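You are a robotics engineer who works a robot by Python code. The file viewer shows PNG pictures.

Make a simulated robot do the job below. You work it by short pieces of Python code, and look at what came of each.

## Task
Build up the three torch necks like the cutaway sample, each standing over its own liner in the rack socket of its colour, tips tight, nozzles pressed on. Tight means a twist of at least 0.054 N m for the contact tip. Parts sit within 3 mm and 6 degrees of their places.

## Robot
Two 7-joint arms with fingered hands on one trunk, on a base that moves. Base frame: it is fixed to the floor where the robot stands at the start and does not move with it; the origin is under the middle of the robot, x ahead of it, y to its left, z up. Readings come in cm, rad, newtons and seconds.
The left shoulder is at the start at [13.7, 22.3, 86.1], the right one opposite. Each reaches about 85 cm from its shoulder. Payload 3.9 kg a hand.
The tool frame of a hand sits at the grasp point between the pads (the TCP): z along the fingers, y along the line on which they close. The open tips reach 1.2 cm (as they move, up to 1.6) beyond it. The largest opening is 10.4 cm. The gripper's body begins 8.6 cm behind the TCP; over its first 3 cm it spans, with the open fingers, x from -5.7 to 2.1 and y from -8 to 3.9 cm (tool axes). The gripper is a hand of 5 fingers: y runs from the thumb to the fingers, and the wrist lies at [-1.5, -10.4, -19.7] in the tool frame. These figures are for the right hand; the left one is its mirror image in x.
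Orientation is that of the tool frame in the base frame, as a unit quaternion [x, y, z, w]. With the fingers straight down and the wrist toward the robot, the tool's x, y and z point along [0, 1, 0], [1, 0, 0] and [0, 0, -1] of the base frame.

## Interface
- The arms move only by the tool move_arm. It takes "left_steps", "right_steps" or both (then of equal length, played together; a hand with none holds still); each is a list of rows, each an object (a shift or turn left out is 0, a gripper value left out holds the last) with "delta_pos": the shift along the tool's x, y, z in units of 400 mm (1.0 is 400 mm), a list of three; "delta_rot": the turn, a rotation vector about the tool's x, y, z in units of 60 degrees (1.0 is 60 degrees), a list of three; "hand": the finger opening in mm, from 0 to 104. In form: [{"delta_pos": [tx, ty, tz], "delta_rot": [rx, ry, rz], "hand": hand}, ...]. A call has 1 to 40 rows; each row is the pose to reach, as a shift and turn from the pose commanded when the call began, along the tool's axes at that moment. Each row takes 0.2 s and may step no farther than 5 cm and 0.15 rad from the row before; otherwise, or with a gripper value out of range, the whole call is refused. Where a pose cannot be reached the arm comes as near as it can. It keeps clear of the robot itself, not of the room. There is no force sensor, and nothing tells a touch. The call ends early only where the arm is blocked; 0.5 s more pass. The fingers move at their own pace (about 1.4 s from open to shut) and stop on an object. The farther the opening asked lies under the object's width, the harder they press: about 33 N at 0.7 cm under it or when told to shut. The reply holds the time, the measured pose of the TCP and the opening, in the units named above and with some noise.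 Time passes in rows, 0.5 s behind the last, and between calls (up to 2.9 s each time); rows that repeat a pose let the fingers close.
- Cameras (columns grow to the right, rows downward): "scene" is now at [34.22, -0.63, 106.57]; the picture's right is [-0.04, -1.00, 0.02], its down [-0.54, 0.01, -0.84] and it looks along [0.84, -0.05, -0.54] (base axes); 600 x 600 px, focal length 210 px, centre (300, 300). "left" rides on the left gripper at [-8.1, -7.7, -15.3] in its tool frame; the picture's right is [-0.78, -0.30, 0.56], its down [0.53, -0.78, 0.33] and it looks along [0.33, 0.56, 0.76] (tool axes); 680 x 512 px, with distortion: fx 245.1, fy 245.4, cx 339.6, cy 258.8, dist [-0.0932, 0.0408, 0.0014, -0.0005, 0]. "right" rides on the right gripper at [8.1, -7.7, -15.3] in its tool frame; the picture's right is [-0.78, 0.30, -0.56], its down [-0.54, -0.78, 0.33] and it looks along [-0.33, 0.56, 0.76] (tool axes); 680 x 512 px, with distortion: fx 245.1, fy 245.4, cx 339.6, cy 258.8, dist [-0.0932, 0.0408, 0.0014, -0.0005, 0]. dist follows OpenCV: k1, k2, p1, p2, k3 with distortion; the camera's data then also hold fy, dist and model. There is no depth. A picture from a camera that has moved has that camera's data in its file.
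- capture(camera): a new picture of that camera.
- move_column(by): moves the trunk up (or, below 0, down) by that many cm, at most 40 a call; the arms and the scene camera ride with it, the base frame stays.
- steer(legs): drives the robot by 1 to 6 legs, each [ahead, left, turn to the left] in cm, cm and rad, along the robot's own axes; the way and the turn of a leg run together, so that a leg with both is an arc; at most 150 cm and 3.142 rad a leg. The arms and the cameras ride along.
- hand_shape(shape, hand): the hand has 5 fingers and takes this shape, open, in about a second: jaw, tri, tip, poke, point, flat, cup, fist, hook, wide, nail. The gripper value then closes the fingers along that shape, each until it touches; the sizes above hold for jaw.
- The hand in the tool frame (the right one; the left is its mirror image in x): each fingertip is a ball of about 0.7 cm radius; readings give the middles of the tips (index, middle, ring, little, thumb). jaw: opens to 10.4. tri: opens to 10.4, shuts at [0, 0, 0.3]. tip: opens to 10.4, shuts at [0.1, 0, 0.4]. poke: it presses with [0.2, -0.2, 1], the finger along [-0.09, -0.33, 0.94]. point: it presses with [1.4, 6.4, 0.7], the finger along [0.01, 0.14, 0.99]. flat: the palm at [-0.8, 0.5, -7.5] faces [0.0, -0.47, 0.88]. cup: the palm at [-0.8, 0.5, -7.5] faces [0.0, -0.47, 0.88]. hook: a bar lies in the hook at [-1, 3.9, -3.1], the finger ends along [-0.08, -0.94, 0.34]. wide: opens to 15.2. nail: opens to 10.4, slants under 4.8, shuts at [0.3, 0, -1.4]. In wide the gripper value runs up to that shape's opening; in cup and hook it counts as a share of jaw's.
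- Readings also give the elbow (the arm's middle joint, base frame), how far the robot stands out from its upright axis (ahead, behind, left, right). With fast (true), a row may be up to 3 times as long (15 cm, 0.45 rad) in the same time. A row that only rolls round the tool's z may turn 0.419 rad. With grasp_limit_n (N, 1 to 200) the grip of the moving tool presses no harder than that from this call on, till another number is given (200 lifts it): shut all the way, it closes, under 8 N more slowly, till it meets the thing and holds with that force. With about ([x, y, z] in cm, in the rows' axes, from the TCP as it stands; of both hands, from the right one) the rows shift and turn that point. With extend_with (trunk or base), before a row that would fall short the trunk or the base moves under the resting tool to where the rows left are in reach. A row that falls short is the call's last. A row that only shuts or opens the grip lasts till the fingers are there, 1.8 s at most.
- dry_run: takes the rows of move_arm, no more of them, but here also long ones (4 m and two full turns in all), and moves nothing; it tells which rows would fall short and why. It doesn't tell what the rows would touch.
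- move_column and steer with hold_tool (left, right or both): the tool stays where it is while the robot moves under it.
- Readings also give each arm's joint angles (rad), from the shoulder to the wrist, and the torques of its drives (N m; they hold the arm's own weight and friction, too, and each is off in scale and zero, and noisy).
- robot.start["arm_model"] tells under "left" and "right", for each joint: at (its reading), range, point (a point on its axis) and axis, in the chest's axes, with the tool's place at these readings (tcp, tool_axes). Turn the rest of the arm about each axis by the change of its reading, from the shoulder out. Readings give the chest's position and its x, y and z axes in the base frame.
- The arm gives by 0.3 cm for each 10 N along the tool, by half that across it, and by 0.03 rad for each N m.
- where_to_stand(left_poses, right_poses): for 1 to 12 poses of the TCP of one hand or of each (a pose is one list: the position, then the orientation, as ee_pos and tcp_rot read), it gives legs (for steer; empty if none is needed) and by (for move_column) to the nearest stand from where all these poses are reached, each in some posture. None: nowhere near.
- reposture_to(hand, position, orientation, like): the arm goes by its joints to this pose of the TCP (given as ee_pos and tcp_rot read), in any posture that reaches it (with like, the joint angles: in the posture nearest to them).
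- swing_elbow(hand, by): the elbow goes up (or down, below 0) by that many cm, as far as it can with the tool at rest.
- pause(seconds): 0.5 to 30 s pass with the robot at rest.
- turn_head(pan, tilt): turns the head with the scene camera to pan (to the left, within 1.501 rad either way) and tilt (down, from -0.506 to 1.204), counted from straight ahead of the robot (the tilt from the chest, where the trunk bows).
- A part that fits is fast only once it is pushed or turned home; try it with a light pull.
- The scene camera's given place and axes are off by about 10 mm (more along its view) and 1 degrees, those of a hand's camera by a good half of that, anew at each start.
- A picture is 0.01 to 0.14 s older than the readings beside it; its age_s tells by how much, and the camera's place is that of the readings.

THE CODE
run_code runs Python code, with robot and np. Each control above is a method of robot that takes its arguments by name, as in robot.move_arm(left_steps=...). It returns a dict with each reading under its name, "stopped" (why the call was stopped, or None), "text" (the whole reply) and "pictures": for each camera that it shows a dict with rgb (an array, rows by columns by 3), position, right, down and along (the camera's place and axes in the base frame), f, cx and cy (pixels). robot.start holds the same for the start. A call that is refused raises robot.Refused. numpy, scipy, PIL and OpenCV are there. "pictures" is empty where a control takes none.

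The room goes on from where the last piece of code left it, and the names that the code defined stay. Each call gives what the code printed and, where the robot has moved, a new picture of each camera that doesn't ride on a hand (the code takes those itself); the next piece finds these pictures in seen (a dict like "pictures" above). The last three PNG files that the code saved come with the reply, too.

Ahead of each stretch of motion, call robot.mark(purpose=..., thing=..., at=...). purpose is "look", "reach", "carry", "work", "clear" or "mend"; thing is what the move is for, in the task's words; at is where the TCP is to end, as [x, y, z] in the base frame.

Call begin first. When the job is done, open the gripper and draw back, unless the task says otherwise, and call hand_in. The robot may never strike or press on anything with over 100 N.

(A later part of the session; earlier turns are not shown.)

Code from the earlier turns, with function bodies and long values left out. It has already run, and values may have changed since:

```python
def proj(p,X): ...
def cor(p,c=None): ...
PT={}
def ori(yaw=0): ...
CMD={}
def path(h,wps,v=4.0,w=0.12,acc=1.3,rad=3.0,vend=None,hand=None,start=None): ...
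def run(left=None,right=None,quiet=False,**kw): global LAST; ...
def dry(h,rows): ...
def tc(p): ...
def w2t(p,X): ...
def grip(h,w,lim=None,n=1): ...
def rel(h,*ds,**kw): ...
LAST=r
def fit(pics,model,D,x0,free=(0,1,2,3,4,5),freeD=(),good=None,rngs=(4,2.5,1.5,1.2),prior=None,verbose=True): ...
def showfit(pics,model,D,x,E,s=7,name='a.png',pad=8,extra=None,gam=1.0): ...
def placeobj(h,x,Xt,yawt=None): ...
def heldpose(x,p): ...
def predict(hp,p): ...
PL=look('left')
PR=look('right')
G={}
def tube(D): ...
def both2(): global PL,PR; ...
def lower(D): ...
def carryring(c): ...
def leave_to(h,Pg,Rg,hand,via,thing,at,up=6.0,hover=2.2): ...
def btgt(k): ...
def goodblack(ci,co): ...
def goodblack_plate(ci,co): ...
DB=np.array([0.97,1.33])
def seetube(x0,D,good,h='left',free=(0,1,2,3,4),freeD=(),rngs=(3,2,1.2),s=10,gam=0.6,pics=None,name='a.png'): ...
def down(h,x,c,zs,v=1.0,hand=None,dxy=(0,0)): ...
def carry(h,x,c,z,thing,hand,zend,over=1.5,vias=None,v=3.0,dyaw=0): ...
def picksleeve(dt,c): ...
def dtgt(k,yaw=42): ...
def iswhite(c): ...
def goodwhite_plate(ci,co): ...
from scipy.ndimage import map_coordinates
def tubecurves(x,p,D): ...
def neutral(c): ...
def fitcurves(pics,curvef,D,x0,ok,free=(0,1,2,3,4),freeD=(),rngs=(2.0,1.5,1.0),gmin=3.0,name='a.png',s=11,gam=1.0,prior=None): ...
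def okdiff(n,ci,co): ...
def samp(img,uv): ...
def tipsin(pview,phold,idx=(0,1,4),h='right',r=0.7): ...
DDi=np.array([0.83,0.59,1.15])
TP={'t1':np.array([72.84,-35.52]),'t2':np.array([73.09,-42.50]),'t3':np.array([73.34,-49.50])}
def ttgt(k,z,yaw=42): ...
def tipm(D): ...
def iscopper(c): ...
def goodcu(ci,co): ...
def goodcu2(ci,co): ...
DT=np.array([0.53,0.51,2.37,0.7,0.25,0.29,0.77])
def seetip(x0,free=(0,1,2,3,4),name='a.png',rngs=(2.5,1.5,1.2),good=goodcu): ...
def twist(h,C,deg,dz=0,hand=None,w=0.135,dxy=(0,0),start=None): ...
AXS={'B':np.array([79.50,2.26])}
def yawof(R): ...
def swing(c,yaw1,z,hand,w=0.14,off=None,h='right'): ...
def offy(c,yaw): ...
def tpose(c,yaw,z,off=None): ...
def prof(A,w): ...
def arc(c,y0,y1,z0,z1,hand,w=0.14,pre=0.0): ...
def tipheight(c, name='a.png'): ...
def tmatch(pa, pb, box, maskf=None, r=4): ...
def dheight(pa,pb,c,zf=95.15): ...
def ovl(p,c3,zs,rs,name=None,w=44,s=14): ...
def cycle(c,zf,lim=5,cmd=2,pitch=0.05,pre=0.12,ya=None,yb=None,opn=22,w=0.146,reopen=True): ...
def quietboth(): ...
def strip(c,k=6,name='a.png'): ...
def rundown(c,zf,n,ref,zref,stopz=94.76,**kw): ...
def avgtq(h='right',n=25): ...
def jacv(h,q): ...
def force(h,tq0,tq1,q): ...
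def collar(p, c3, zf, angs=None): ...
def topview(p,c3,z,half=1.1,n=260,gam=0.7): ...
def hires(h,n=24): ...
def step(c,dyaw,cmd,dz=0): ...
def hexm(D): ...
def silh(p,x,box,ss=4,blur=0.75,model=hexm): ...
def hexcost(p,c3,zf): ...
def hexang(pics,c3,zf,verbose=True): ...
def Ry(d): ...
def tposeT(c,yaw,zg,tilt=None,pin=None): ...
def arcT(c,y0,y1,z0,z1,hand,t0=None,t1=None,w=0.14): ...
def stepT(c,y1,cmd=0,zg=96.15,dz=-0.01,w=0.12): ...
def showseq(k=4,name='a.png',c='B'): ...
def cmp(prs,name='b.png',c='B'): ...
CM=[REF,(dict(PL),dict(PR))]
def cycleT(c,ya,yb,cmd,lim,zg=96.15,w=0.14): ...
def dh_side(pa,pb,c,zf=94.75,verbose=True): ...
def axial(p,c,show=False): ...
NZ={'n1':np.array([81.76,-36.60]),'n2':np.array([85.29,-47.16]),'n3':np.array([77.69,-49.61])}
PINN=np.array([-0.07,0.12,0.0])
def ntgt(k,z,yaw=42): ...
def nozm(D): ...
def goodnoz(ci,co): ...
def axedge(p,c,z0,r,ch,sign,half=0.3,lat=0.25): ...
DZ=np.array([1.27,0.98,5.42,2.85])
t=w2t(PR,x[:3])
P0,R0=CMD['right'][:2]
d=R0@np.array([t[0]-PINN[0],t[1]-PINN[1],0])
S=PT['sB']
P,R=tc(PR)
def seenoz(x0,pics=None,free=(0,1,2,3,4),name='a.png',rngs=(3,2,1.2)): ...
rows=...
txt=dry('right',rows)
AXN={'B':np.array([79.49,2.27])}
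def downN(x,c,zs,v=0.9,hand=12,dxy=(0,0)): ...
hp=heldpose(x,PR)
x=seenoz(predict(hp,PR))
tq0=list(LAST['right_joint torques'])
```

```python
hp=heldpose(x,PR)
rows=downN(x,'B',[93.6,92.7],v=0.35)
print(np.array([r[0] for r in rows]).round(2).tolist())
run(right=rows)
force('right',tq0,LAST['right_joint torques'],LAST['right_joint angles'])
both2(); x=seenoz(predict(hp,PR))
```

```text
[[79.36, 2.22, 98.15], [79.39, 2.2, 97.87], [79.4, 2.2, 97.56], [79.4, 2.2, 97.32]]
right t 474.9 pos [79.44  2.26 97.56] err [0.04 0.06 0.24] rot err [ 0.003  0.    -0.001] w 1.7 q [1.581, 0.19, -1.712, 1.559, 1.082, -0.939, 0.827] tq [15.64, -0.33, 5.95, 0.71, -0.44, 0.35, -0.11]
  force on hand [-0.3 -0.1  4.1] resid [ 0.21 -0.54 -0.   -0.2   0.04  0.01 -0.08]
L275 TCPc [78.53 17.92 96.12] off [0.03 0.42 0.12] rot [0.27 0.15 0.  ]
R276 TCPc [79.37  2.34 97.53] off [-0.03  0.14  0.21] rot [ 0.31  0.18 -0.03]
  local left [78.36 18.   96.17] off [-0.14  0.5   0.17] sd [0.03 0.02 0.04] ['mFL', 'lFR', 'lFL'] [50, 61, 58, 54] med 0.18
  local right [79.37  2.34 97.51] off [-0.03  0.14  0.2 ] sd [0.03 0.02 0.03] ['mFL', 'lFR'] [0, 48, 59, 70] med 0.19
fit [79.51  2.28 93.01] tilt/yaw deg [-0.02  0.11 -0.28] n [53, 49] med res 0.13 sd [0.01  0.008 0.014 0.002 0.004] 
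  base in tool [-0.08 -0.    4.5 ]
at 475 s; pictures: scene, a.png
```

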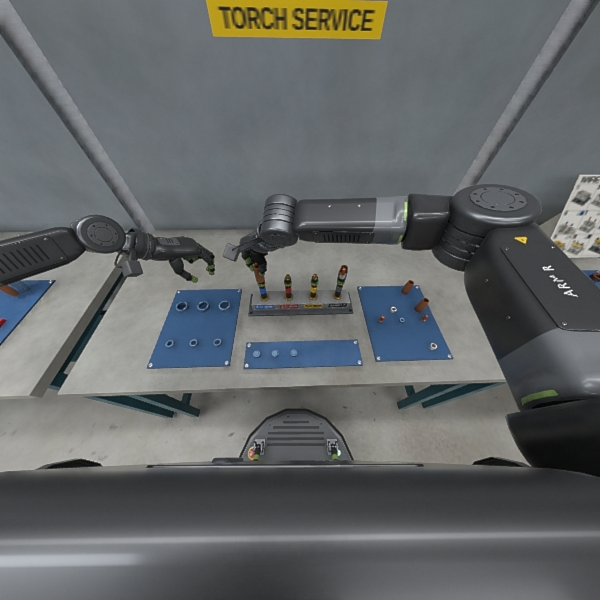

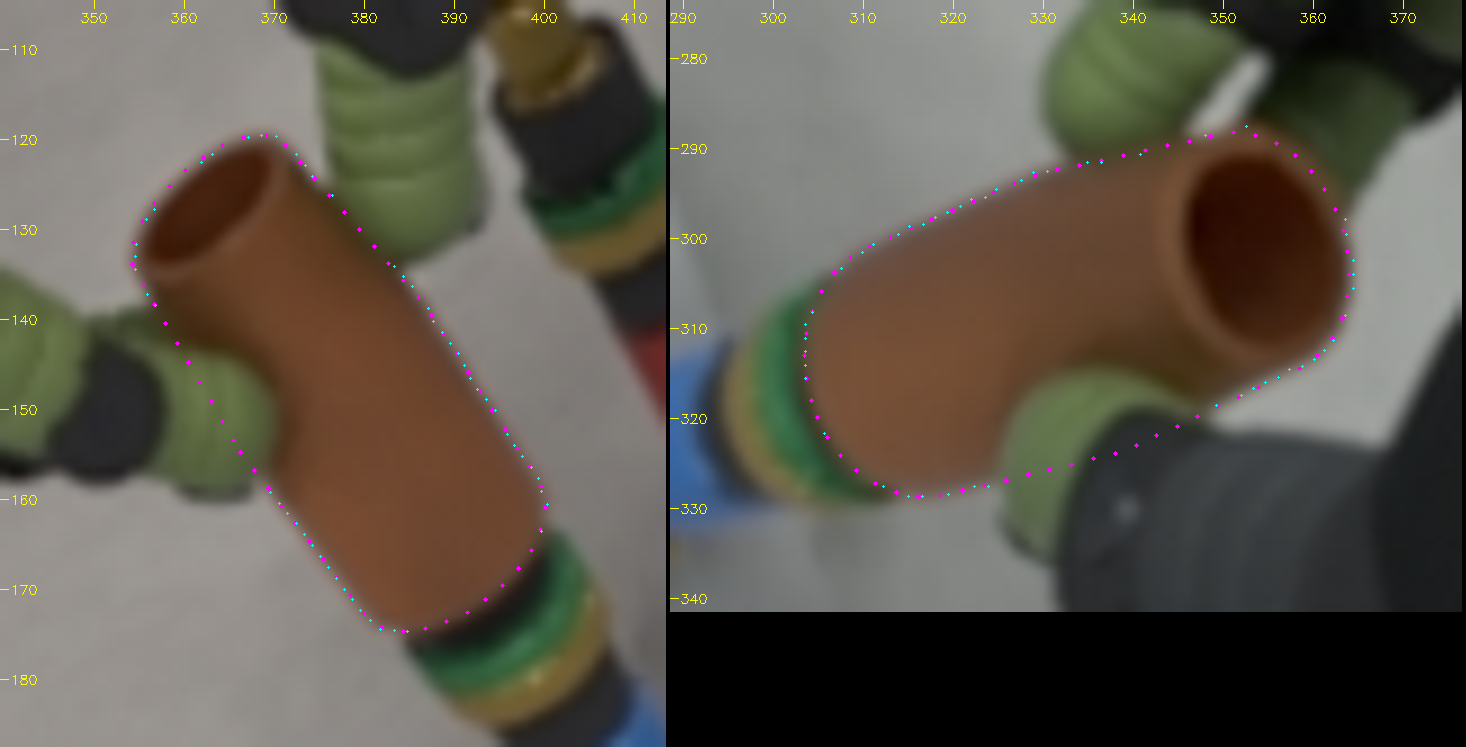

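```python
robot.mark(purpose='work',thing='copper nozzle on the blue neck',at=[79.4,2.3,96.5])
hp=heldpose(x,PR)
P0,R0=CMD['right'][:2]
rows=[(P0,R0,6)]+rel('right',(0,0,-1.2),v=0.3,acc=0.2,hand=6)
run(right=rows,grasp_limit_n=18)
force('right',tq0,LAST['right_joint torques'],LAST['right_joint angles']); print(LAST['right_fingertips'])
both2(); x=seenoz(predict(hp,PR))
```

```text
right t 476.8 pos [79.53  2.35 96.73] err [0.13 0.15 0.61] rot err [ 0.008 -0.004 -0.001] w 1.51 q [1.562, 0.188, -1.717, 1.553, 1.059, -0.927, 0.833] tq [12.49, 0.31, 3.33, 1.22, -0.19, -0.22, -0.1]
  force on hand [ 0.   0.3 10. ] resid [-0.01 -0.07 -0.06  0.27 -0.07 -0.01 -0.  ]
[[0.92, 1.3, 0.34], [-0.9, 1.52, 0.34], [-2.53, -0.49, -6.62], [-3.76, -0.6, -6.92], [-0.12, -1.59, 0.33]]
L277 TCPc [78.52 17.92 96.09] off [0.02 0.42 0.09] rot [ 0.26  0.18 -0.01]
R278 TCPc [79.45  2.5  96.76] off [0.06 0.3  0.65] rot [ 0.42 -0.07 -0.02]
  local left [78.38 18.02 96.13] off [-0.12  0.52  0.13] sd [0.03 0.02 0.04] ['mFL', 'lFR', 'lFL'] [53, 67, 60, 54] med 0.18
  local right [79.41  2.38 96.63] off [0.01 0.19 0.52] sd [0.03 0.02 0.03] ['mFL', 'lFR'] [0, 57, 55, 67] med 0.22
fit [79.49  2.29 92.16] tilt/yaw deg [-0.18  2.04 -0.24] n [57, 46] med res 0.13 sd [0.012 0.008 0.012 0.002 0.004] 
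  base in tool [-0.06 -0.08  4.47]
at 477 s; pictures: scene, a.png
```

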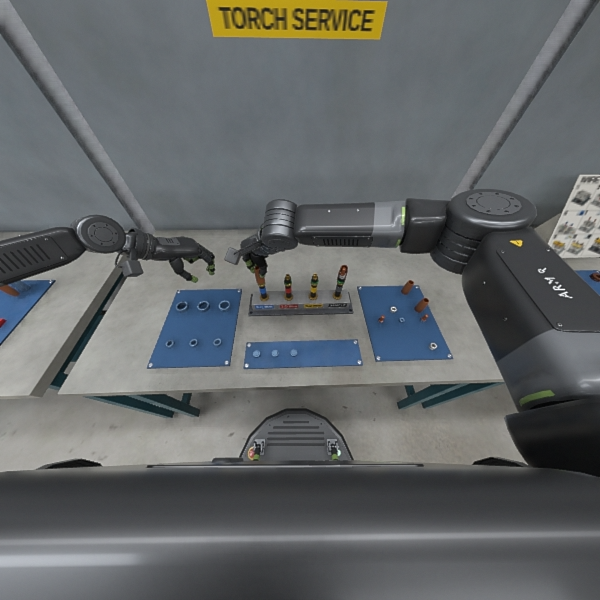

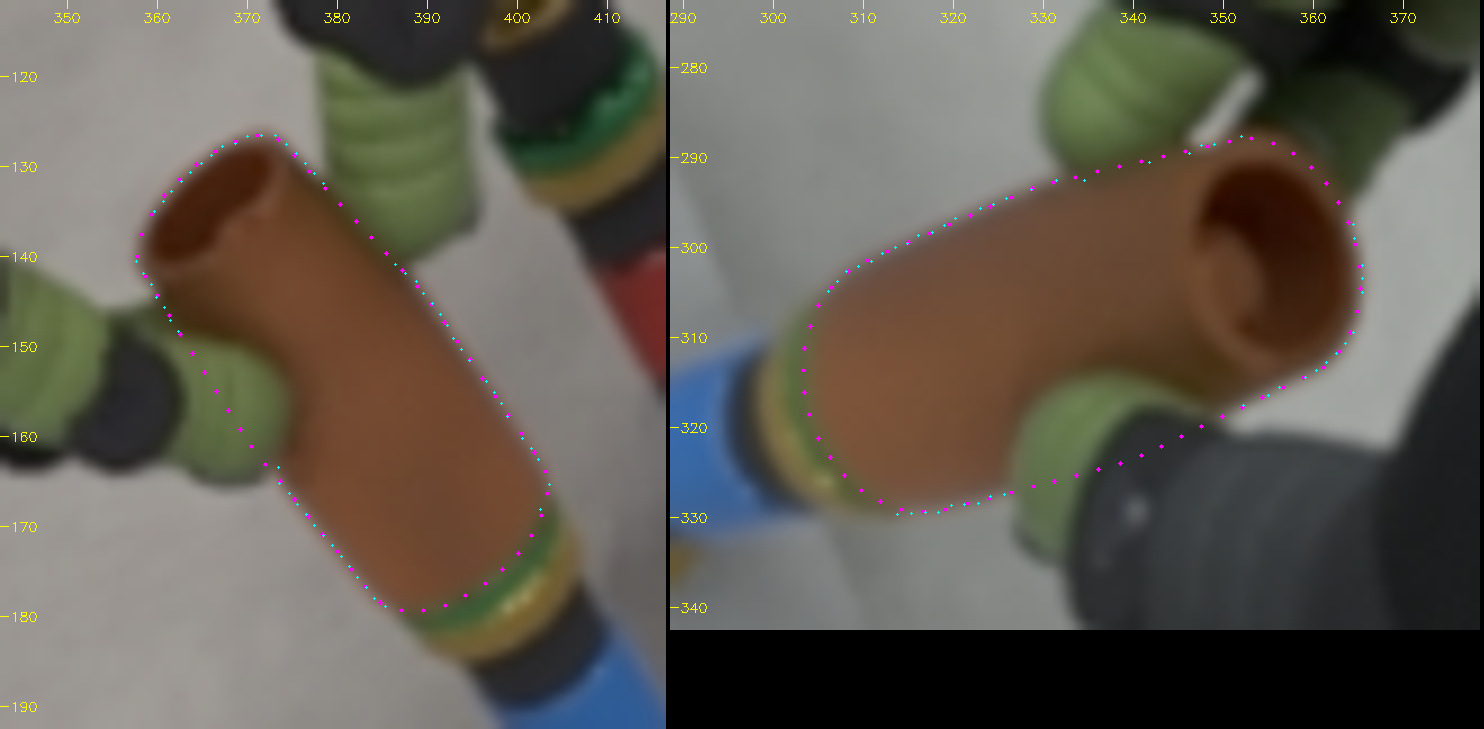

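```python
hp=heldpose(x,PR)
run(right=rel('right',(-0.12,-0.03,-0.55),v=0.25,acc=0.2,hand=6))
force('right',tq0,LAST['right_joint torques'],LAST['right_joint angles']); print(LAST['right_fingertips'])
both2(); x=seenoz(np.r_[AXN['B'],92.05,0,0,0])
```

```text
right t 477.8 pos [79.45  2.25 96.6 ] err [0.17 0.08 1.03] rot err [ 0.006 -0.008  0.001] w 1.51 q [1.559, 0.188, -1.717, 1.555, 1.049, -0.925, 0.836] tq [9.79, -0.73, 0.52, 1.21, 0.54, -0.72, -0.18]
  force on hand [ 1.4  0.4 16.3] resid [ 0.64 -0.79 -0.16 -0.28  0.06 -0.01 -0.05]
[[0.92, 1.3, 0.34], [-0.9, 1.52, 0.34], [-2.53, -0.49, -6.62], [-3.76, -0.6, -6.92], [-0.12, -1.59, 0.33]]
L279 TCPc [78.44 17.73 96.21] off [-0.06  0.23  0.21] rot [ 0.12  0.03 -0.02]
R280 TCPc [79.49  2.24 96.55] off [0.21 0.08 0.98] rot [ 0.34 -0.39  0.05]
  local left [78.32 17.97 96.19] off [-0.18  0.47  0.19] sd [0.03 0.02 0.04] ['mFL', 'lFR', 'lFL'] [49, 64, 60, 52] med 0.19
  local right [79.39  2.38 96.5 ] off [0.11 0.21 0.93] sd [0.03 0.02 0.03] ['mFL', 'lFR'] [0, 50, 59, 66] med 0.19
fit [79.51  2.31 92.08] tilt/yaw deg [0.03 0.85 0.  ] n [58, 50] med res 0.16 sd [0.011 0.008 0.013 0.003 0.004] 
  base in tool [-0.06 -0.06  4.43]
at 478 s; pictures: scene, a.png
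```

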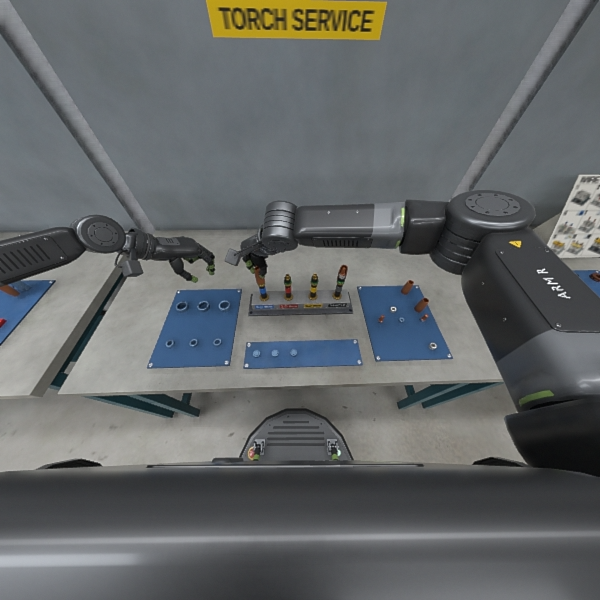

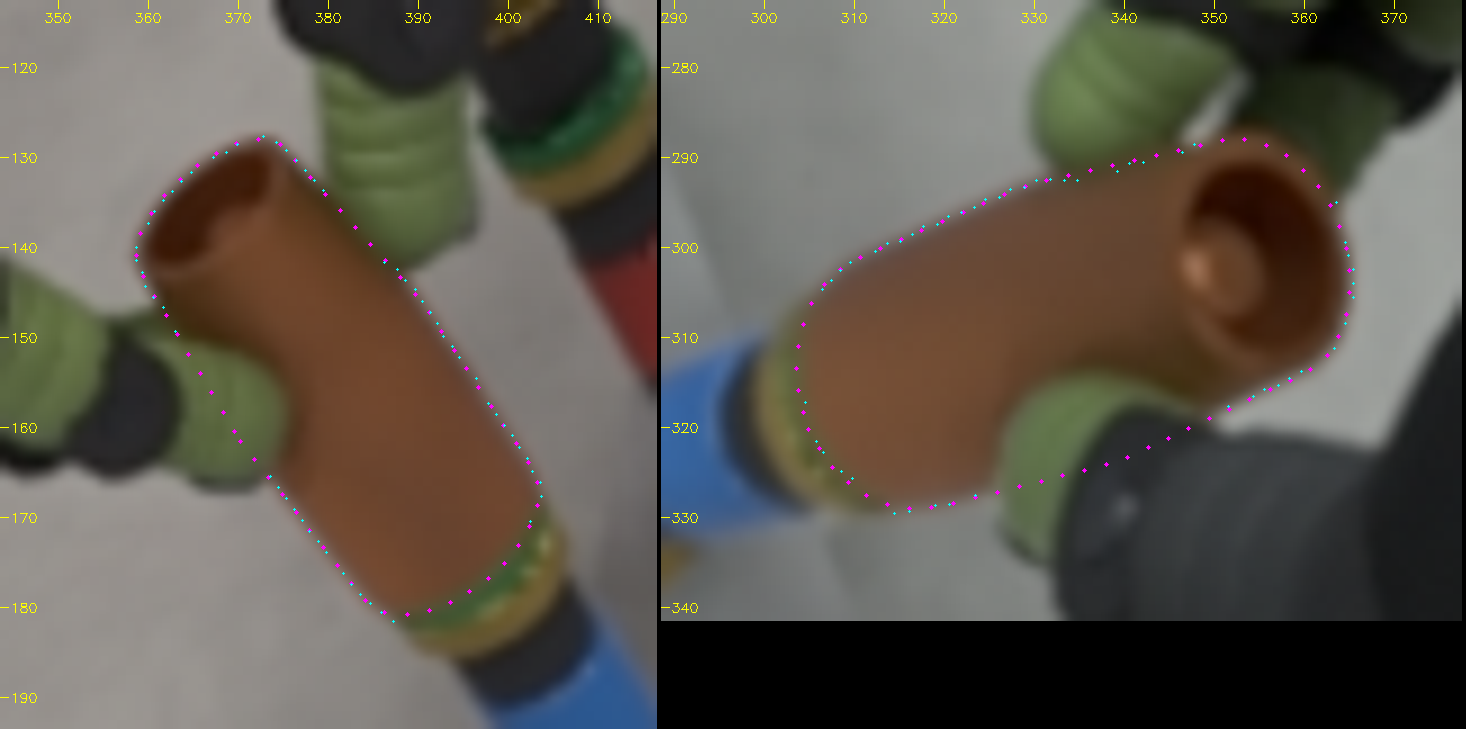

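```python
run(right=rel('right',(-0.05,0,-0.45),v=0.25,acc=0.2,hand=6))
force('right',tq0,LAST['right_joint torques'],LAST['right_joint angles']); print(LAST['right_fingertips'])
both2(); x=seenoz(np.r_[AXN['B'],92.05,0,0,0])
```

```text
right t 478.7 pos [79.38  2.38 96.35] err [0.15 0.21 1.23] rot err [ 0.009 -0.011 -0.001] w 1.51 q [1.555, 0.187, -1.719, 1.555, 1.04, -0.925, 0.841] tq [6.23, -0.96, -1.25, 1.07, 0.69, -0.81, -0.26]
  force on hand [-0.1 -1.6 22.8] resid [-0.17 -0.6   0.18 -0.16  0.03  0.01 -0.12]
[[0.99, 1.33, 0.39], [-0.9, 1.52, 0.34], [-2.53, -0.49, -6.62], [-3.76, -0.6, -6.92], [-0.12, -1.59, 0.33]]
L281 TCPc [78.44 17.84 96.28] off [-0.06  0.34  0.28] rot [0.28 0.16 0.01]
R282 TCPc [79.26  2.38 96.53] off [0.04 0.21 1.41] rot [ 0.44 -0.63 -0.  ]
  local left [78.29 17.96 96.23] off [-0.21  0.46  0.23] sd [0.03 0.02 0.04] ['mFL', 'lFR', 'lFL'] [59, 62, 56, 53] med 0.19
  local right [79.3   2.43 96.39] off [0.07 0.26 1.27] sd [0.03 0.02 0.03] ['mFL', 'lFR'] [0, 51, 67, 62] med 0.18
fit [79.51  2.33 92.08] tilt/yaw deg [-0.08  0.47  0.  ] n [54, 58] med res 0.12 sd [0.011 0.007 0.011 0.002 0.003] 
  base in tool [-0.13 -0.02  4.31]
at 479 s; pictures: scene, a.png
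```

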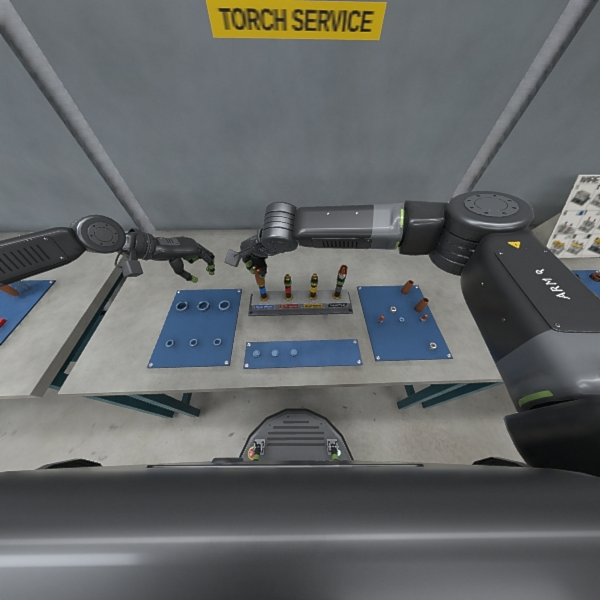

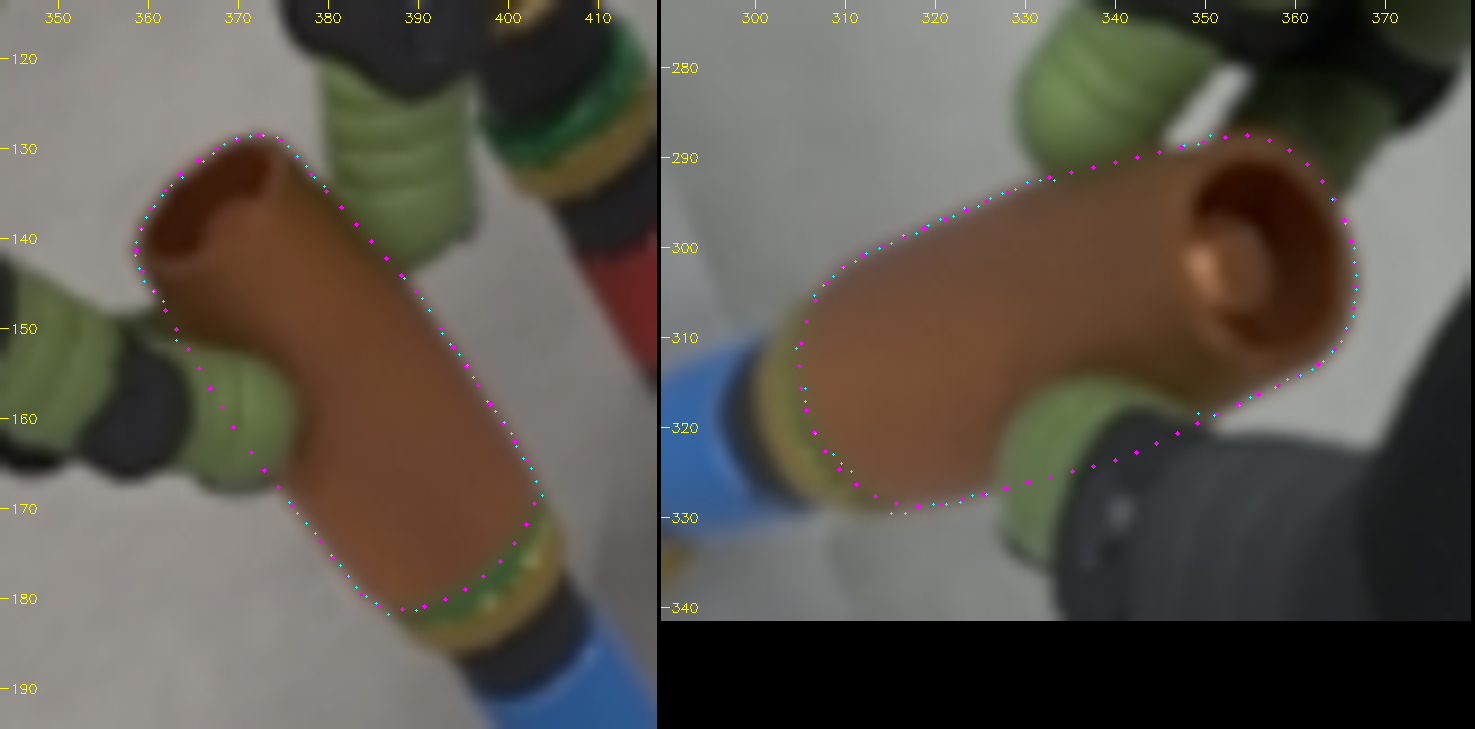

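```python
robot.mark(purpose='clear',thing='copper nozzle on the blue neck',at=[79.4,2.3,100.5])
rows=rel('right',(0.1,0.05,1.25),v=0.5,acc=0.4,hand=6); rows+=[rows[-1][:2]+(33,)]
run(right=rows,quiet=True)
def dtgt(k,yaw=42): return np.array([G[k][0],G[k][1],81.72])-ori(yaw)@np.array([-0.07,0.15,0])
T=dtgt('d3')
robot.mark(purpose='reach',thing='white gas diffuser',at=[float(v) for v in T])
Pg=T-np.array([0.03,0.14,-0.05])
P0,R0=CMD['right'][:2]
rows=path('right',[(P0+(0,0,2.5),R0),(P0+(-1,-0.5,4.3),42),(np.array([71.5,-9,99.5]),42),(Pg+(1,5,8),42),(Pg+(0,0,4.5),42),(Pg+(0,0,2.2),42)],v=4.0,rad=2.0,hand=30)
print(np.array([r[0] for r in rows]).round(1).tolist()); txt=dry('right',rows); print(txt[:60])
if 'every row' in txt:
    run(right=rows,grasp_limit_n=5)
    both2()
    xn=seenoz(np.r_[AXN['B'],92.05,0,0,0],pics=[PL],free=(2,),name='b.png')
    x,D,E=fit([PR],tube,np.array([0.85,1.2]),np.r_[G['d3'][:3],0,0,0],free=(0,1),good=goodwhite_plate,rngs=(3,2,1.2))
    print(w2t(PR,x[:3])); showfit([PR],tube,D,x,E,s=10,pad=25)
```

```text
[[79.3, 2.2, 97.2], [79.0, 2.0, 99.2], [77.4, 0.3, 100.5], [75.3, -3.0, 100.2], [73.3, -6.3, 99.8], [71.5, -9.6, 99.3], [70.7, -13.3, 98.3], [70.0, -17.0, 97.3], [69.4, -20.7, 96.3], [68.7, -24.4, 95.3], [68.0, -28.1, 94.3], [67.3, -31.8, 93.3], [66.6, -35.5, 92.2], [66.0, -39.2, 91.2], [65.3, -42.9, 90.2], [64.6, -46.3, 88.5], [64.1, -48.9, 86.6], [64.0, -49.5, 84.8], [64.0, -49.5, 84.0]]
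every row is in reach
right fingertips at the last pose, as 
right t 485.9 pos [ 64.04 -49.45  84.1 ] err [0.05 0.09 0.13] rot err [-0.001 -0.002 -0.   ] w 2.91 q [1.401, 1.597, -1.984, 1.861, 1.955, -0.461, -0.857] tq [5.46, 2.35, 5.96, 2.25, 0.08, 0.49, -0.02]
L283 TCPc [78.42 17.73 96.25] off [-0.08  0.23  0.25] rot [0.28 0.08 0.06]
R284 TCPc [ 64.06 -49.26  83.97] off [0.07 0.28 0.  ] rot [0.07 0.08 0.02]
  local left [78.3  17.85 96.22] off [-0.2   0.35  0.22] sd [0.03 0.02 0.04] ['mFL', 'lFR', 'lFL'] [46, 62, 66, 55] med 0.16
  local right [ 64.05 -49.38  83.88] off [ 0.06  0.16 -0.09] sd [0.03 0.02 0.04] ['mFR', 'mNR', 'rNL', 'rNR'] [78, 0, 41] med 0.18
fit [79.49  2.27 92.01] tilt/yaw deg [0. 0. 0.] n [62] med res 0.25 sd [0.011] 
  base in tool [28.05 46.04 -8.05]
fit [ 64.1  -49.28  80.45] tilt/yaw deg [0. 0. 0.] n [39] med res 0.12 sd [0.008 0.007] 
[0.022 0.105 3.43 ]
at 486 s; pictures: scene, b.png, a.png
```

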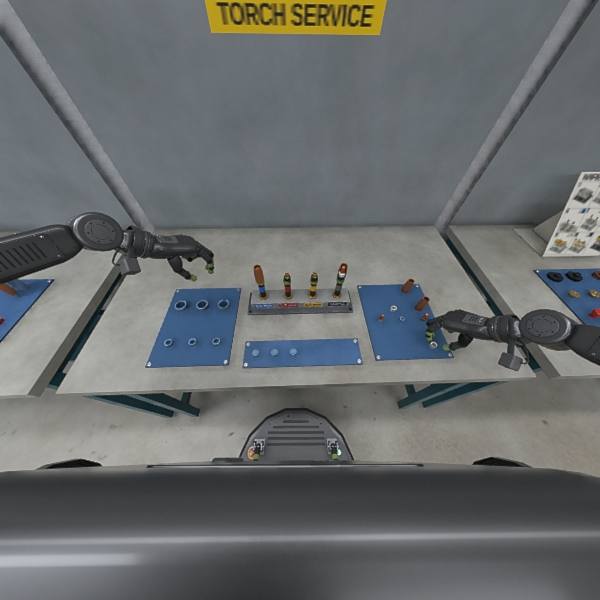

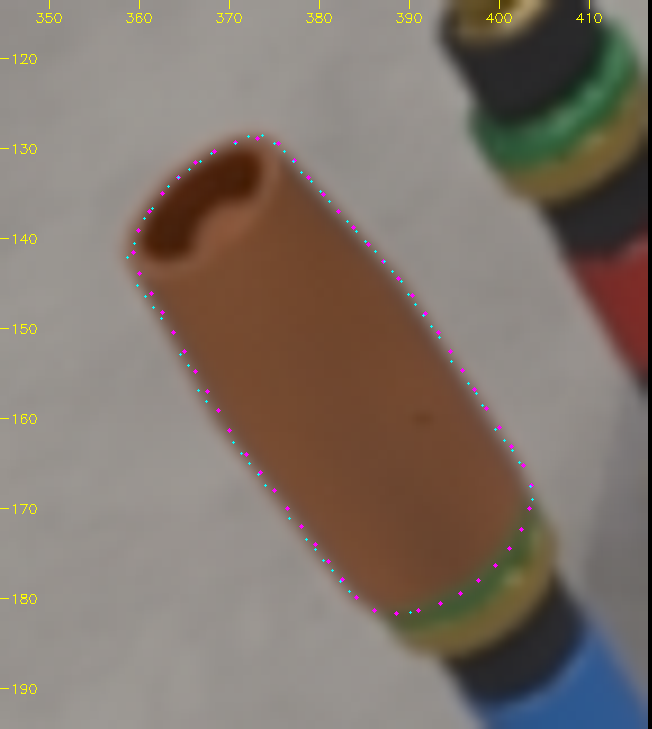

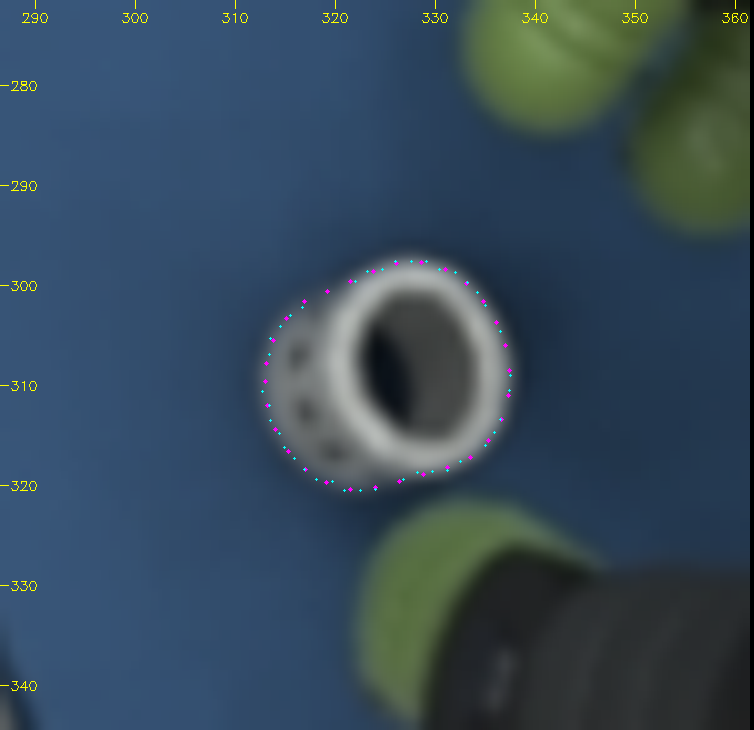

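```python
P0,R0=CMD['right'][:2]
Pg=P0+R0@np.array([0.07,-0.03,2.16])
run(right=path('right',[(Pg,R0)],v=1.2,acc=0.6,hand=30))
grip('right',9,5)
S=PT['sR']; robot.mark(purpose='carry',thing='white gas diffuser',at=[float(S[0]),float(S[1]),94.8])
run(right=rel('right',(0,0,2.0),v=0.8,hand=9))
both2(); P,R=tc(PR)
x,D=fitcurves([PR],tubecurves,DDi,np.r_[P+R@np.array([-0.1,0.2,1.35]),0,0,0],okdiff,free=(0,1),rngs=(2.5,1.5,1.0))
print(w2t(PR,x[:3]))
```

```text
right t 487.0 pos [ 63.97 -49.58  81.92] err [ 0.05 -0.07  0.11] rot err [ 0.003  0.001 -0.003] w 2.91 q [1.361, 1.557, -2.011, 1.82, 2.023, -0.398, -0.934] tq [5.73, 2.87, 5.66, 1.81, 0.15, 0.48, -0.1]
right t 488.3 pos [ 63.95 -49.6   81.92] err [ 0.03 -0.09  0.11] rot err [ 0.     0.    -0.003] w 1.13 q [1.361, 1.557, -2.011, 1.822, 2.023, -0.398, -0.934] tq [6.1, 3.36, 5.81, 2.02, 0.14, 0.41, -0.05]
  tips [0.87, 1.11, 0.45] [-0.78, 1.04, 0.29] [0.05, -1.42, 0.33]
right t 489.6 pos [ 64.02 -49.34  83.74] err [ 0.1   0.17 -0.07] rot err [ 0.     0.    -0.003] w 1.2 q [1.384, 1.597, -1.972, 1.861, 1.957, -0.456, -0.86] tq [6.06, 3.06, 6.16, 2.17, 0.13, 0.4, -0.02]
L285 TCPc [78.41 17.75 96.26] off [-0.09  0.25  0.26] rot [0.28 0.07 0.06]
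R286 TCPc [ 63.96 -49.39  83.89] off [0.04 0.12 0.08] rot [ 0.16  0.05 -0.06]
  local left [78.29 17.86 96.23] off [-0.21  0.36  0.23] sd [0.03 0.02 0.04] ['mFL', 'lFR', 'lFL'] [51, 61, 59, 53] med 0.17
  local right [ 63.97 -49.36  83.79] off [ 0.05  0.14 -0.02] sd [0.03 0.02 0.04] ['mFR', 'mNR', 'rNL', 'rNR'] [82, 0, 37] med 0.22
fit [ 64.11 -49.36  82.43] tilt [0. 0.] D [0.83 0.59 1.15] n [77] med 0.24 sd [0.008 0.006]
[-0.095  0.108  1.35 ]
at 490 s; pictures: scene, a.png
```

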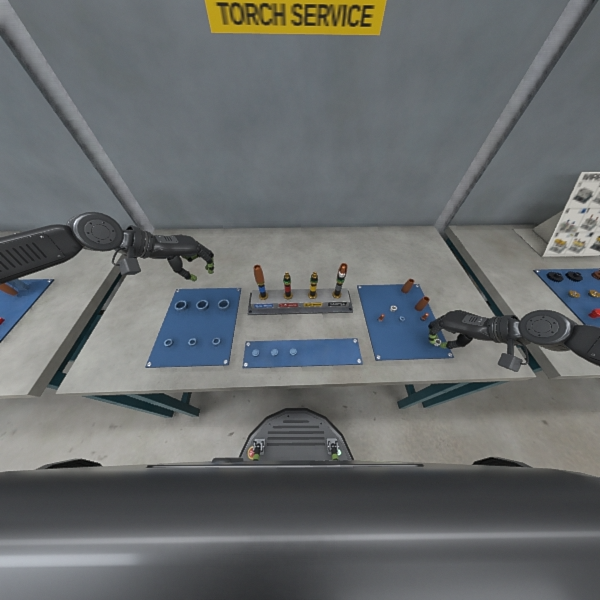

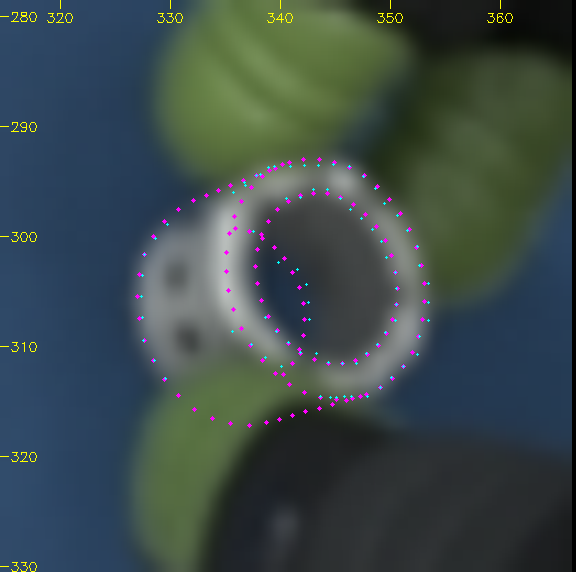

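```python
hp=heldpose(x,PR)
rows=carry('right',x,'R',95.3,'white gas diffuser',9,94.8,v=4.0,vias=lambda P0,R0,Pt,Rt:[(P0+(0.5,2,7),R0),(Pt+(-8.5,-12,2.0),Rt),(Pt+(-3,-1.5,2.0),Rt)])
txt=dry('right',rows); print(txt[:50])
if 'every row' in txt:
    run(right=rows)
    both2()
    xs_=seetube(np.r_[PT['sR'][:2],92.12,0,0,0],DB,goodblack,free=(0,1,2),name='b.png',h='right')
    x,D=fitcurves([PL,PR],tubecurves,DDi,predict(hp,PR),okdiff,free=(0,1,2),rngs=(2,1.5,1.0),name='c.png')
    x,D=fitcurves([PL,PR],tubecurves,DDi,x,okdiff,rngs=(1.0,1.0))
    print(w2t(PR,x[:3]))
```

```text
[[64.0, -49.4, 84.3], [64.0, -49.0, 85.6], [64.2, -48.4, 87.5], [64.4, -47.6, 90.1], [65.1, -44.7, 91.5], [65.9, -41.1, 92.5], [66.7, -37.4, 93.5], [67.6, -33.7, 94.5], [68.4, -30.0, 95.5], [69.2, -26.4, 96.4], [70.1, -22.7, 97.4], [70.9, -19.0, 98.4], [72.4, -15.5, 98.7], [74.2, -12.1, 98.7], [75.9, -8.9, 98.7], [77.6, -6.9, 98.5], [79.2, -6.1, 98.0], [79.6, -5.9, 97.2], [79.7, -5.8, 96.7]]
every row is in reach
right fingertips at the last
right t 494.6 pos [79.65 -5.78 96.85] err [-0.04  0.05  0.14] rot err [-0.001  0.003 -0.001] w 0.94 q [1.536, 0.422, -1.651, 1.703, 1.107, -0.948, 0.707] tq [17.05, 0.58, 7.49, 1.38, -0.42, 0.58, -0.09]
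L287 TCPc [78.5  17.77 95.92] off [ 0.    0.27 -0.08] rot [0.19 0.17 0.  ]
R288 TCPc [79.63 -5.59 96.79] off [-0.06  0.24  0.08] rot [-0.06  0.17 -0.04]
  local left [78.38 18.   96.12] off [-0.12  0.5   0.12] sd [0.03 0.02 0.04] ['mFL', 'lFR', 'lFL'] [48, 58, 60, 52] med 0.17
  local right [79.6  -5.53 96.64] off [-0.08  0.3  -0.07] sd [0.02 0.02 0.02] ['mFL', 'lFR'] [67, 56, 50, 54] med 0.18
fit [79.8  -5.75 92.1 ] tilt/yaw deg [0. 0. 0.] n [25, 16] med res 0.15 sd [0.012 0.011 0.016] 
  base in tool [-0.3   0.01  4.55]
fit [79.73 -5.57 95.23] tilt [-0.1 -0. ] D [0.83 0.59 1.15] n [50, 79] med 0.29 sd [0.012 0.007 0.012]
fit [79.78 -5.6  95.23] tilt [-1.7 -2.9] D [0.83 0.59 1.15] n [47, 84] med 0.23 sd [0.013 0.015 0.013 0.015 0.009]
[-0.179  0.088  1.412]
at 495 s; pictures: scene, b.png, c.png, a.png
```

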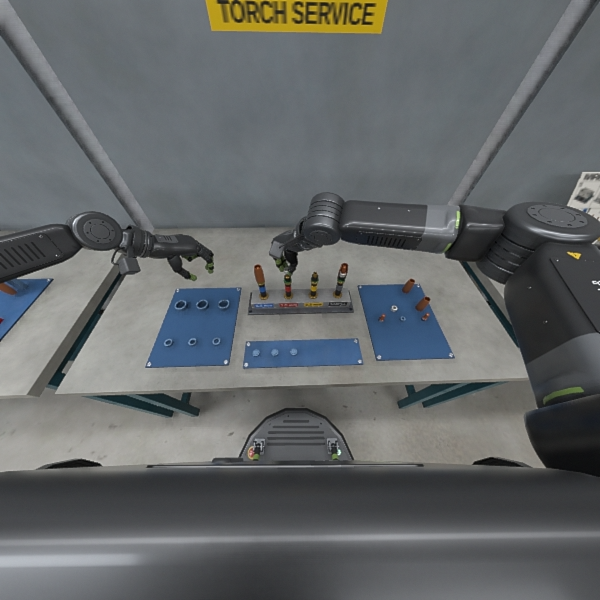

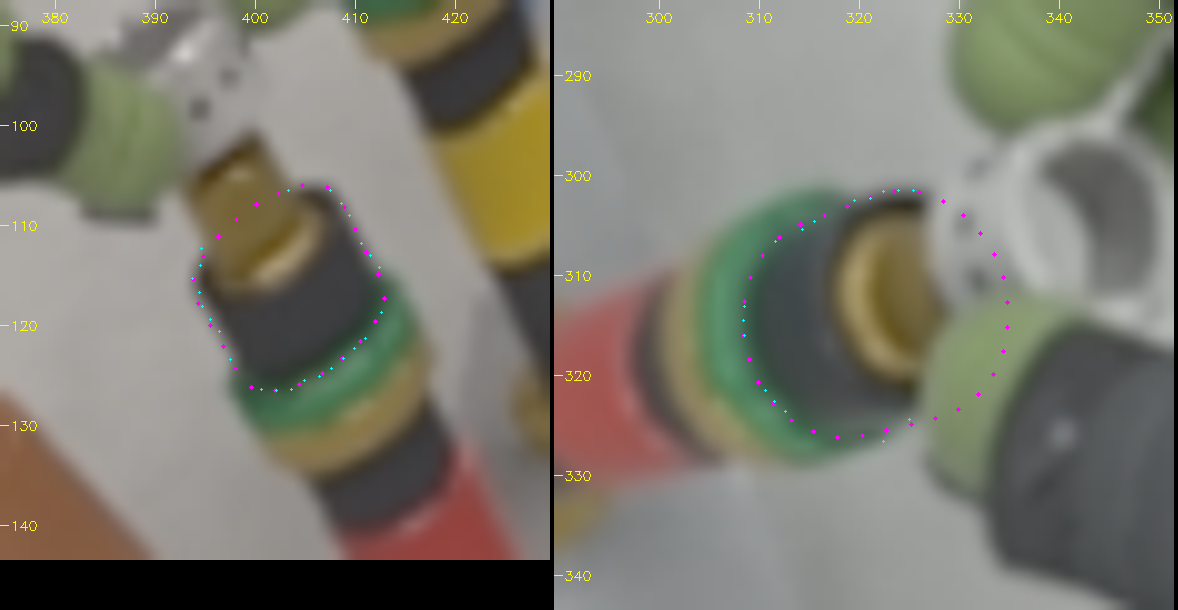

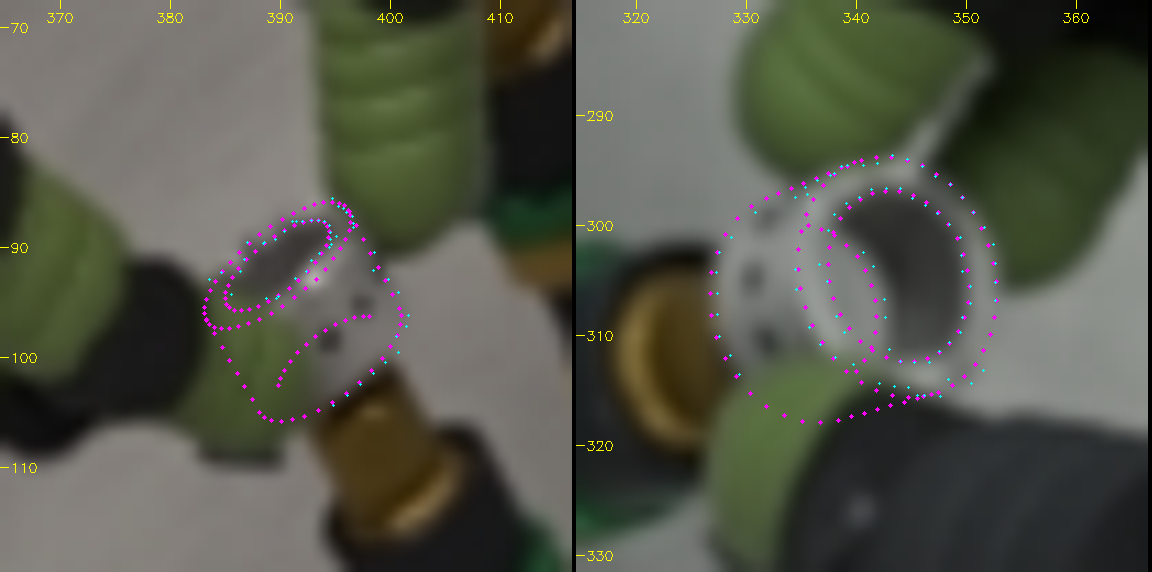

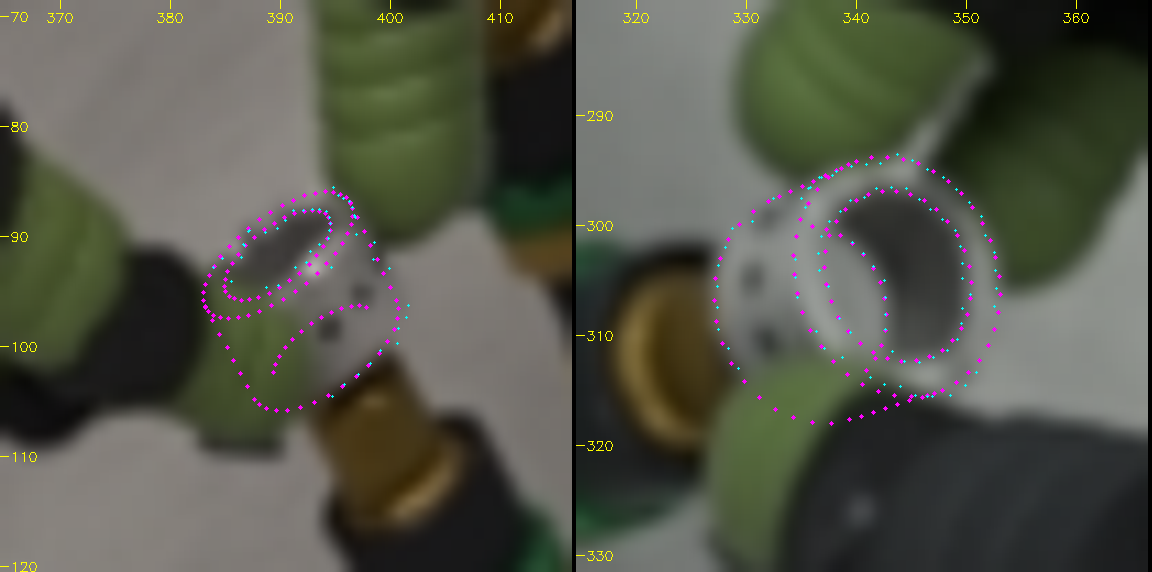

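```python
AXN['R']=np.array([79.80,-5.71]); AXS['R']=np.array([79.80,-5.71])
x[3:5]*=0.7; hp=heldpose(x,PR); tq0=list(LAST['right_joint torques'])
run(right=downN(x,'R',[95.0,94.1],v=0.35,hand=9,dxy=(0,0.03)))
force('right',tq0,LAST['right_joint torques'],LAST['right_joint angles'])
both2()
x,D=fitcurves([PL,PR],tubecurves,DDi,predict(hp,PR),okdiff,free=(0,1,2),rngs=(1.5,1.0,1.0))
print(w2t(PR,x[:3]))
```

```text
right t 495.9 pos [79.79 -5.82 95.51] err [ 0.04  0.11 -0.08] rot err [-0.001 -0.001 -0.001] w 0.87 q [1.506, 0.428, -1.648, 1.674, 1.138, -0.918, 0.672] tq [17.0, -0.33, 7.49, 1.62, -0.42, 0.63, -0.04]
  force on hand [ 0.  -0.7  0.3] resid [ 0.12 -0.54  0.    0.09 -0.06 -0.07  0.03]
L289 TCPc [78.52 17.77 95.93] off [ 0.02  0.27 -0.07] rot [ 0.19  0.16 -0.01]
R290 TCPc [79.82 -5.73 95.52] off [ 0.07  0.2  -0.07] rot [ 0.01  0.05 -0.03]
  local left [78.38 17.99 96.12] off [-0.12  0.49  0.12] sd [0.03 0.02 0.04] ['mFL', 'lFR', 'lFL'] [53, 58, 61, 52] med 0.18
  local right [79.71 -5.7  95.44] off [-0.04  0.23 -0.14] sd [0.02 0.01 0.02] ['mFL', 'lFR'] [60, 56, 48, 48] med 0.18
fit [79.84 -5.7  94.  ] tilt [ 0.1 -0.2] D [0.83 0.59 1.15] n [53, 87] med 0.3 sd [0.011 0.007 0.014]
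[-0.139  0.111  1.436]
at 496 s; pictures: scene, a.png
```

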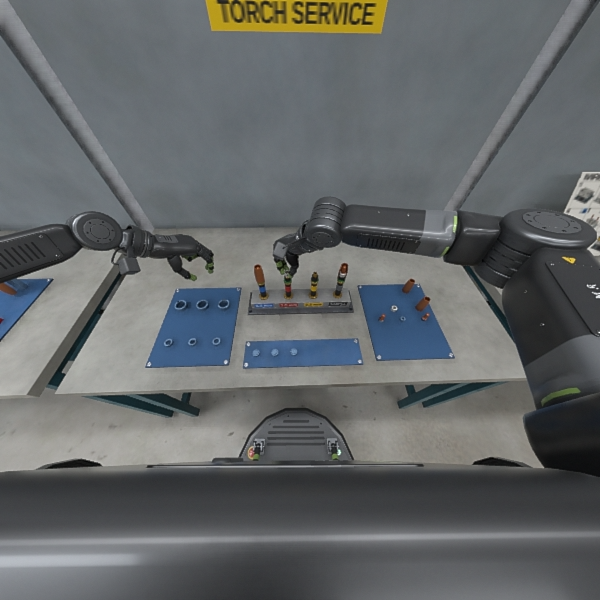

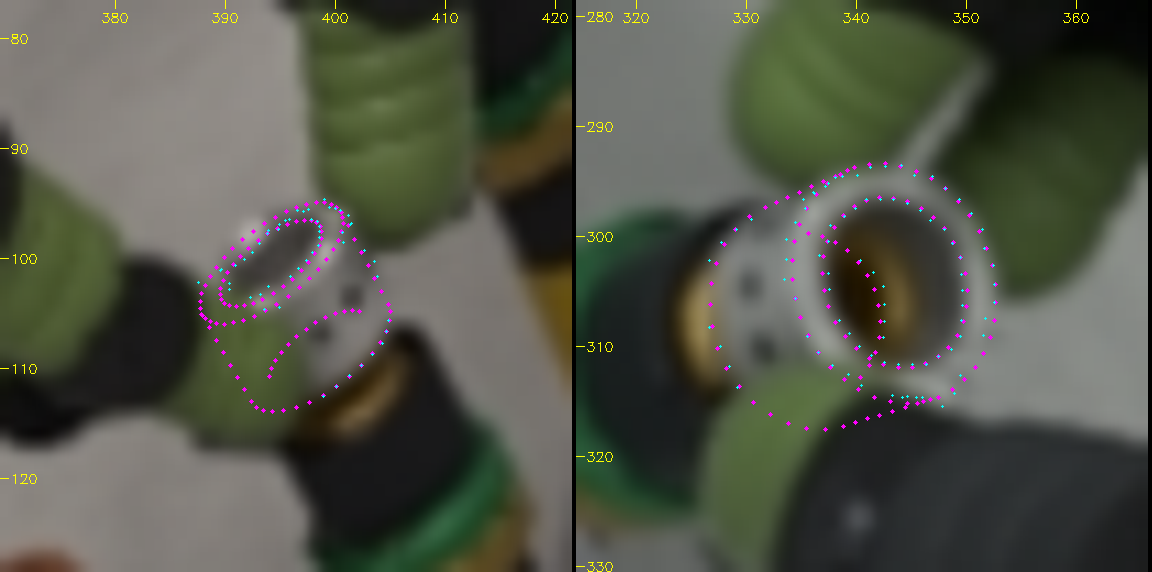

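```python
run(right=rel('right',(-0.02,0,-0.72),v=0.4,hand=9))
force('right',tq0,LAST['right_joint torques'],LAST['right_joint angles'])
both2()
x,D=fitcurves([PL,PR],tubecurves,DDi,np.r_[AXN['R'],93.5,0,0,0],okdiff,free=(0,1,2),rngs=(1.5,1.0,1.0),name='b.png')
S=np.r_[AXS['R'],96.7]
for yend in (175,-90):
    ys=np.linspace(42,yend,19); print(yend,ys[1]-ys[0],dry('right',[(S,ori(y),30) for y in ys])[:150])
if x[2]<93.6:
    robot.mark(purpose='clear',thing='white gas diffuser on the red neck',at=[79.7,-5.7,99.0])
    grip('right',25)
    TP['t1']=np.array([72.92,-35.55]); PINR=np.array([-0.07,0.2,0])
    T=ttgt('t1',83.2)
    robot.mark(purpose='reach',thing='copper contact tip',at=[float(v) for v in T])
    Pg=T-np.array([0.0,0.16,-0.04])
    P0,R0=CMD['right'][:2]
    rows=path('right',[(P0+(0,0,2.2),R0),(P0+(-1,-0.5,4),42),(np.array([72.5,-14,98.0]),42),(Pg+(0,3,7),42),(Pg+(0,0,4.5),42),(Pg+(0,0,2.2),42)],v=4.0,rad=2.0,hand=24)
    txt=dry('right',rows); print(txt[:60])
    if 'every row' in txt:
        run(right=rows); both2()
        x,D,E=fit([PR],tipm,DT*[1,1,1,1,1,1,0.05],np.r_[TP['t1'],81.3,0,0,0],free=(0,1),good=goodcu2,rngs=(3,2,1.2))
        print(w2t(PR,x[:3]).round(2)); showfit([PR],tipm,D,x,E,s=12,pad=20,name='a.png',gam=0.8)
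```

```text
right t 497.2 pos [79.75 -5.83 94.87] err [0.02 0.1  0.  ] rot err [-0.001 -0.001 -0.001] w 1.08 q [1.499, 0.426, -1.667, 1.669, 1.126, -0.895, 0.681] tq [16.07, 0.04, 6.74, 1.49, -0.32, 0.4, -0.09]
  force on hand [ 0.3 -0.2  1.9] resid [ 0.02 -0.39  0.05  0.01 -0.03 -0.04  0.01]
L291 TCPc [78.51 17.77 95.93] off [ 0.01  0.27 -0.07] rot [ 0.18  0.17 -0.01]
R292 TCPc [79.79 -5.73 95.  ] off [0.06 0.2  0.13] rot [ 0.07 -0.05  0.  ]
  local left [78.35 18.01 96.1 ] off [-0.15  0.51  0.1 ] sd [0.03 0.02 0.04] ['mFL', 'lFR', 'lFL'] [51, 68, 56, 51] med 0.17
  local right [79.71 -5.68 94.86] off [-0.02  0.26 -0.  ] sd [0.02 0.01 0.02] ['mFL', 'lFR'] [79, 57, 56, 56] med 0.18
fit [79.78 -5.7  93.53] tilt [0. 0.] D [0.83 0.59 1.15] n [34, 83] med 0.24 sd [0.011 0.006 0.015]
175 7.388888888888886 right hand would fall short: row 19 (row 19: joint 6 at its end (1 is at the shoulder); short by 0.2 cm and 0.157 rad; the last pose is in reach with 
-90 -7.333333333333336 every row is in reach
right fingertips at the last pose, as now bent (base frame): [[80.7, -6.7, 96.3], [79.0, -6.8, 96.3], [77.3, -5.1, 102.6], [76.1
right t 498.6 pos [79.73 -5.84 94.82] err [-0.    0.09 -0.05] rot err [-0.001 -0.001 -0.001] w 2.45 q [1.497, 0.426, -1.669, 1.669, 1.126, -0.895, 0.681] tq [17.2, 0.19, 7.46, 1.62, -0.42, 0.6, -0.06]
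  tips [0.86, 2.01, 0.35] [-0.74, 2.03, 0.4] [-0.06, -2.15, 0.31]
every row is in reach
right fingertips at the last pose, as 
right t 502.2 pos [ 72.77 -35.68  85.46] err [0.05 0.11 0.02] rot err [ 0.003  0.001 -0.001] w 2.39 q [1.37, 1.227, -1.84, 1.902, 1.323, -0.506, 0.016] tq [10.35, 2.11, 6.67, 2.09, -0.17, 0.66, 0.0]
L293 TCPc [78.56 17.58 96.15] off [0.06 0.08 0.15] rot [0.31 0.24 0.11]
R294 TCPc [ 72.79 -35.64  85.53] off [0.07 0.15 0.09] rot [ 0.1   0.07 -0.04]
  local left [78.35 17.89 96.18] off [-0.15  0.39  0.18] sd [0.03 0.02 0.04] ['mFL', 'lFR', 'lFL'] [56, 69, 64, 57] med 0.19
  local right [ 72.7  -35.62  85.41] off [-0.03  0.18 -0.03] sd [0.02 0.01 0.02] ['mFR', 'mNR', 'rFR', 'rNL'] [90, 6, 72, 83] med 0.23
fit [ 72.97 -35.54  81.3 ] tilt/yaw deg [0. 0. 0.] n [28] med res 0.25 sd [0.014 0.009] 
[-0.14  0.26  4.11]
at 502 s; pictures: scene, b.png, a.png
```

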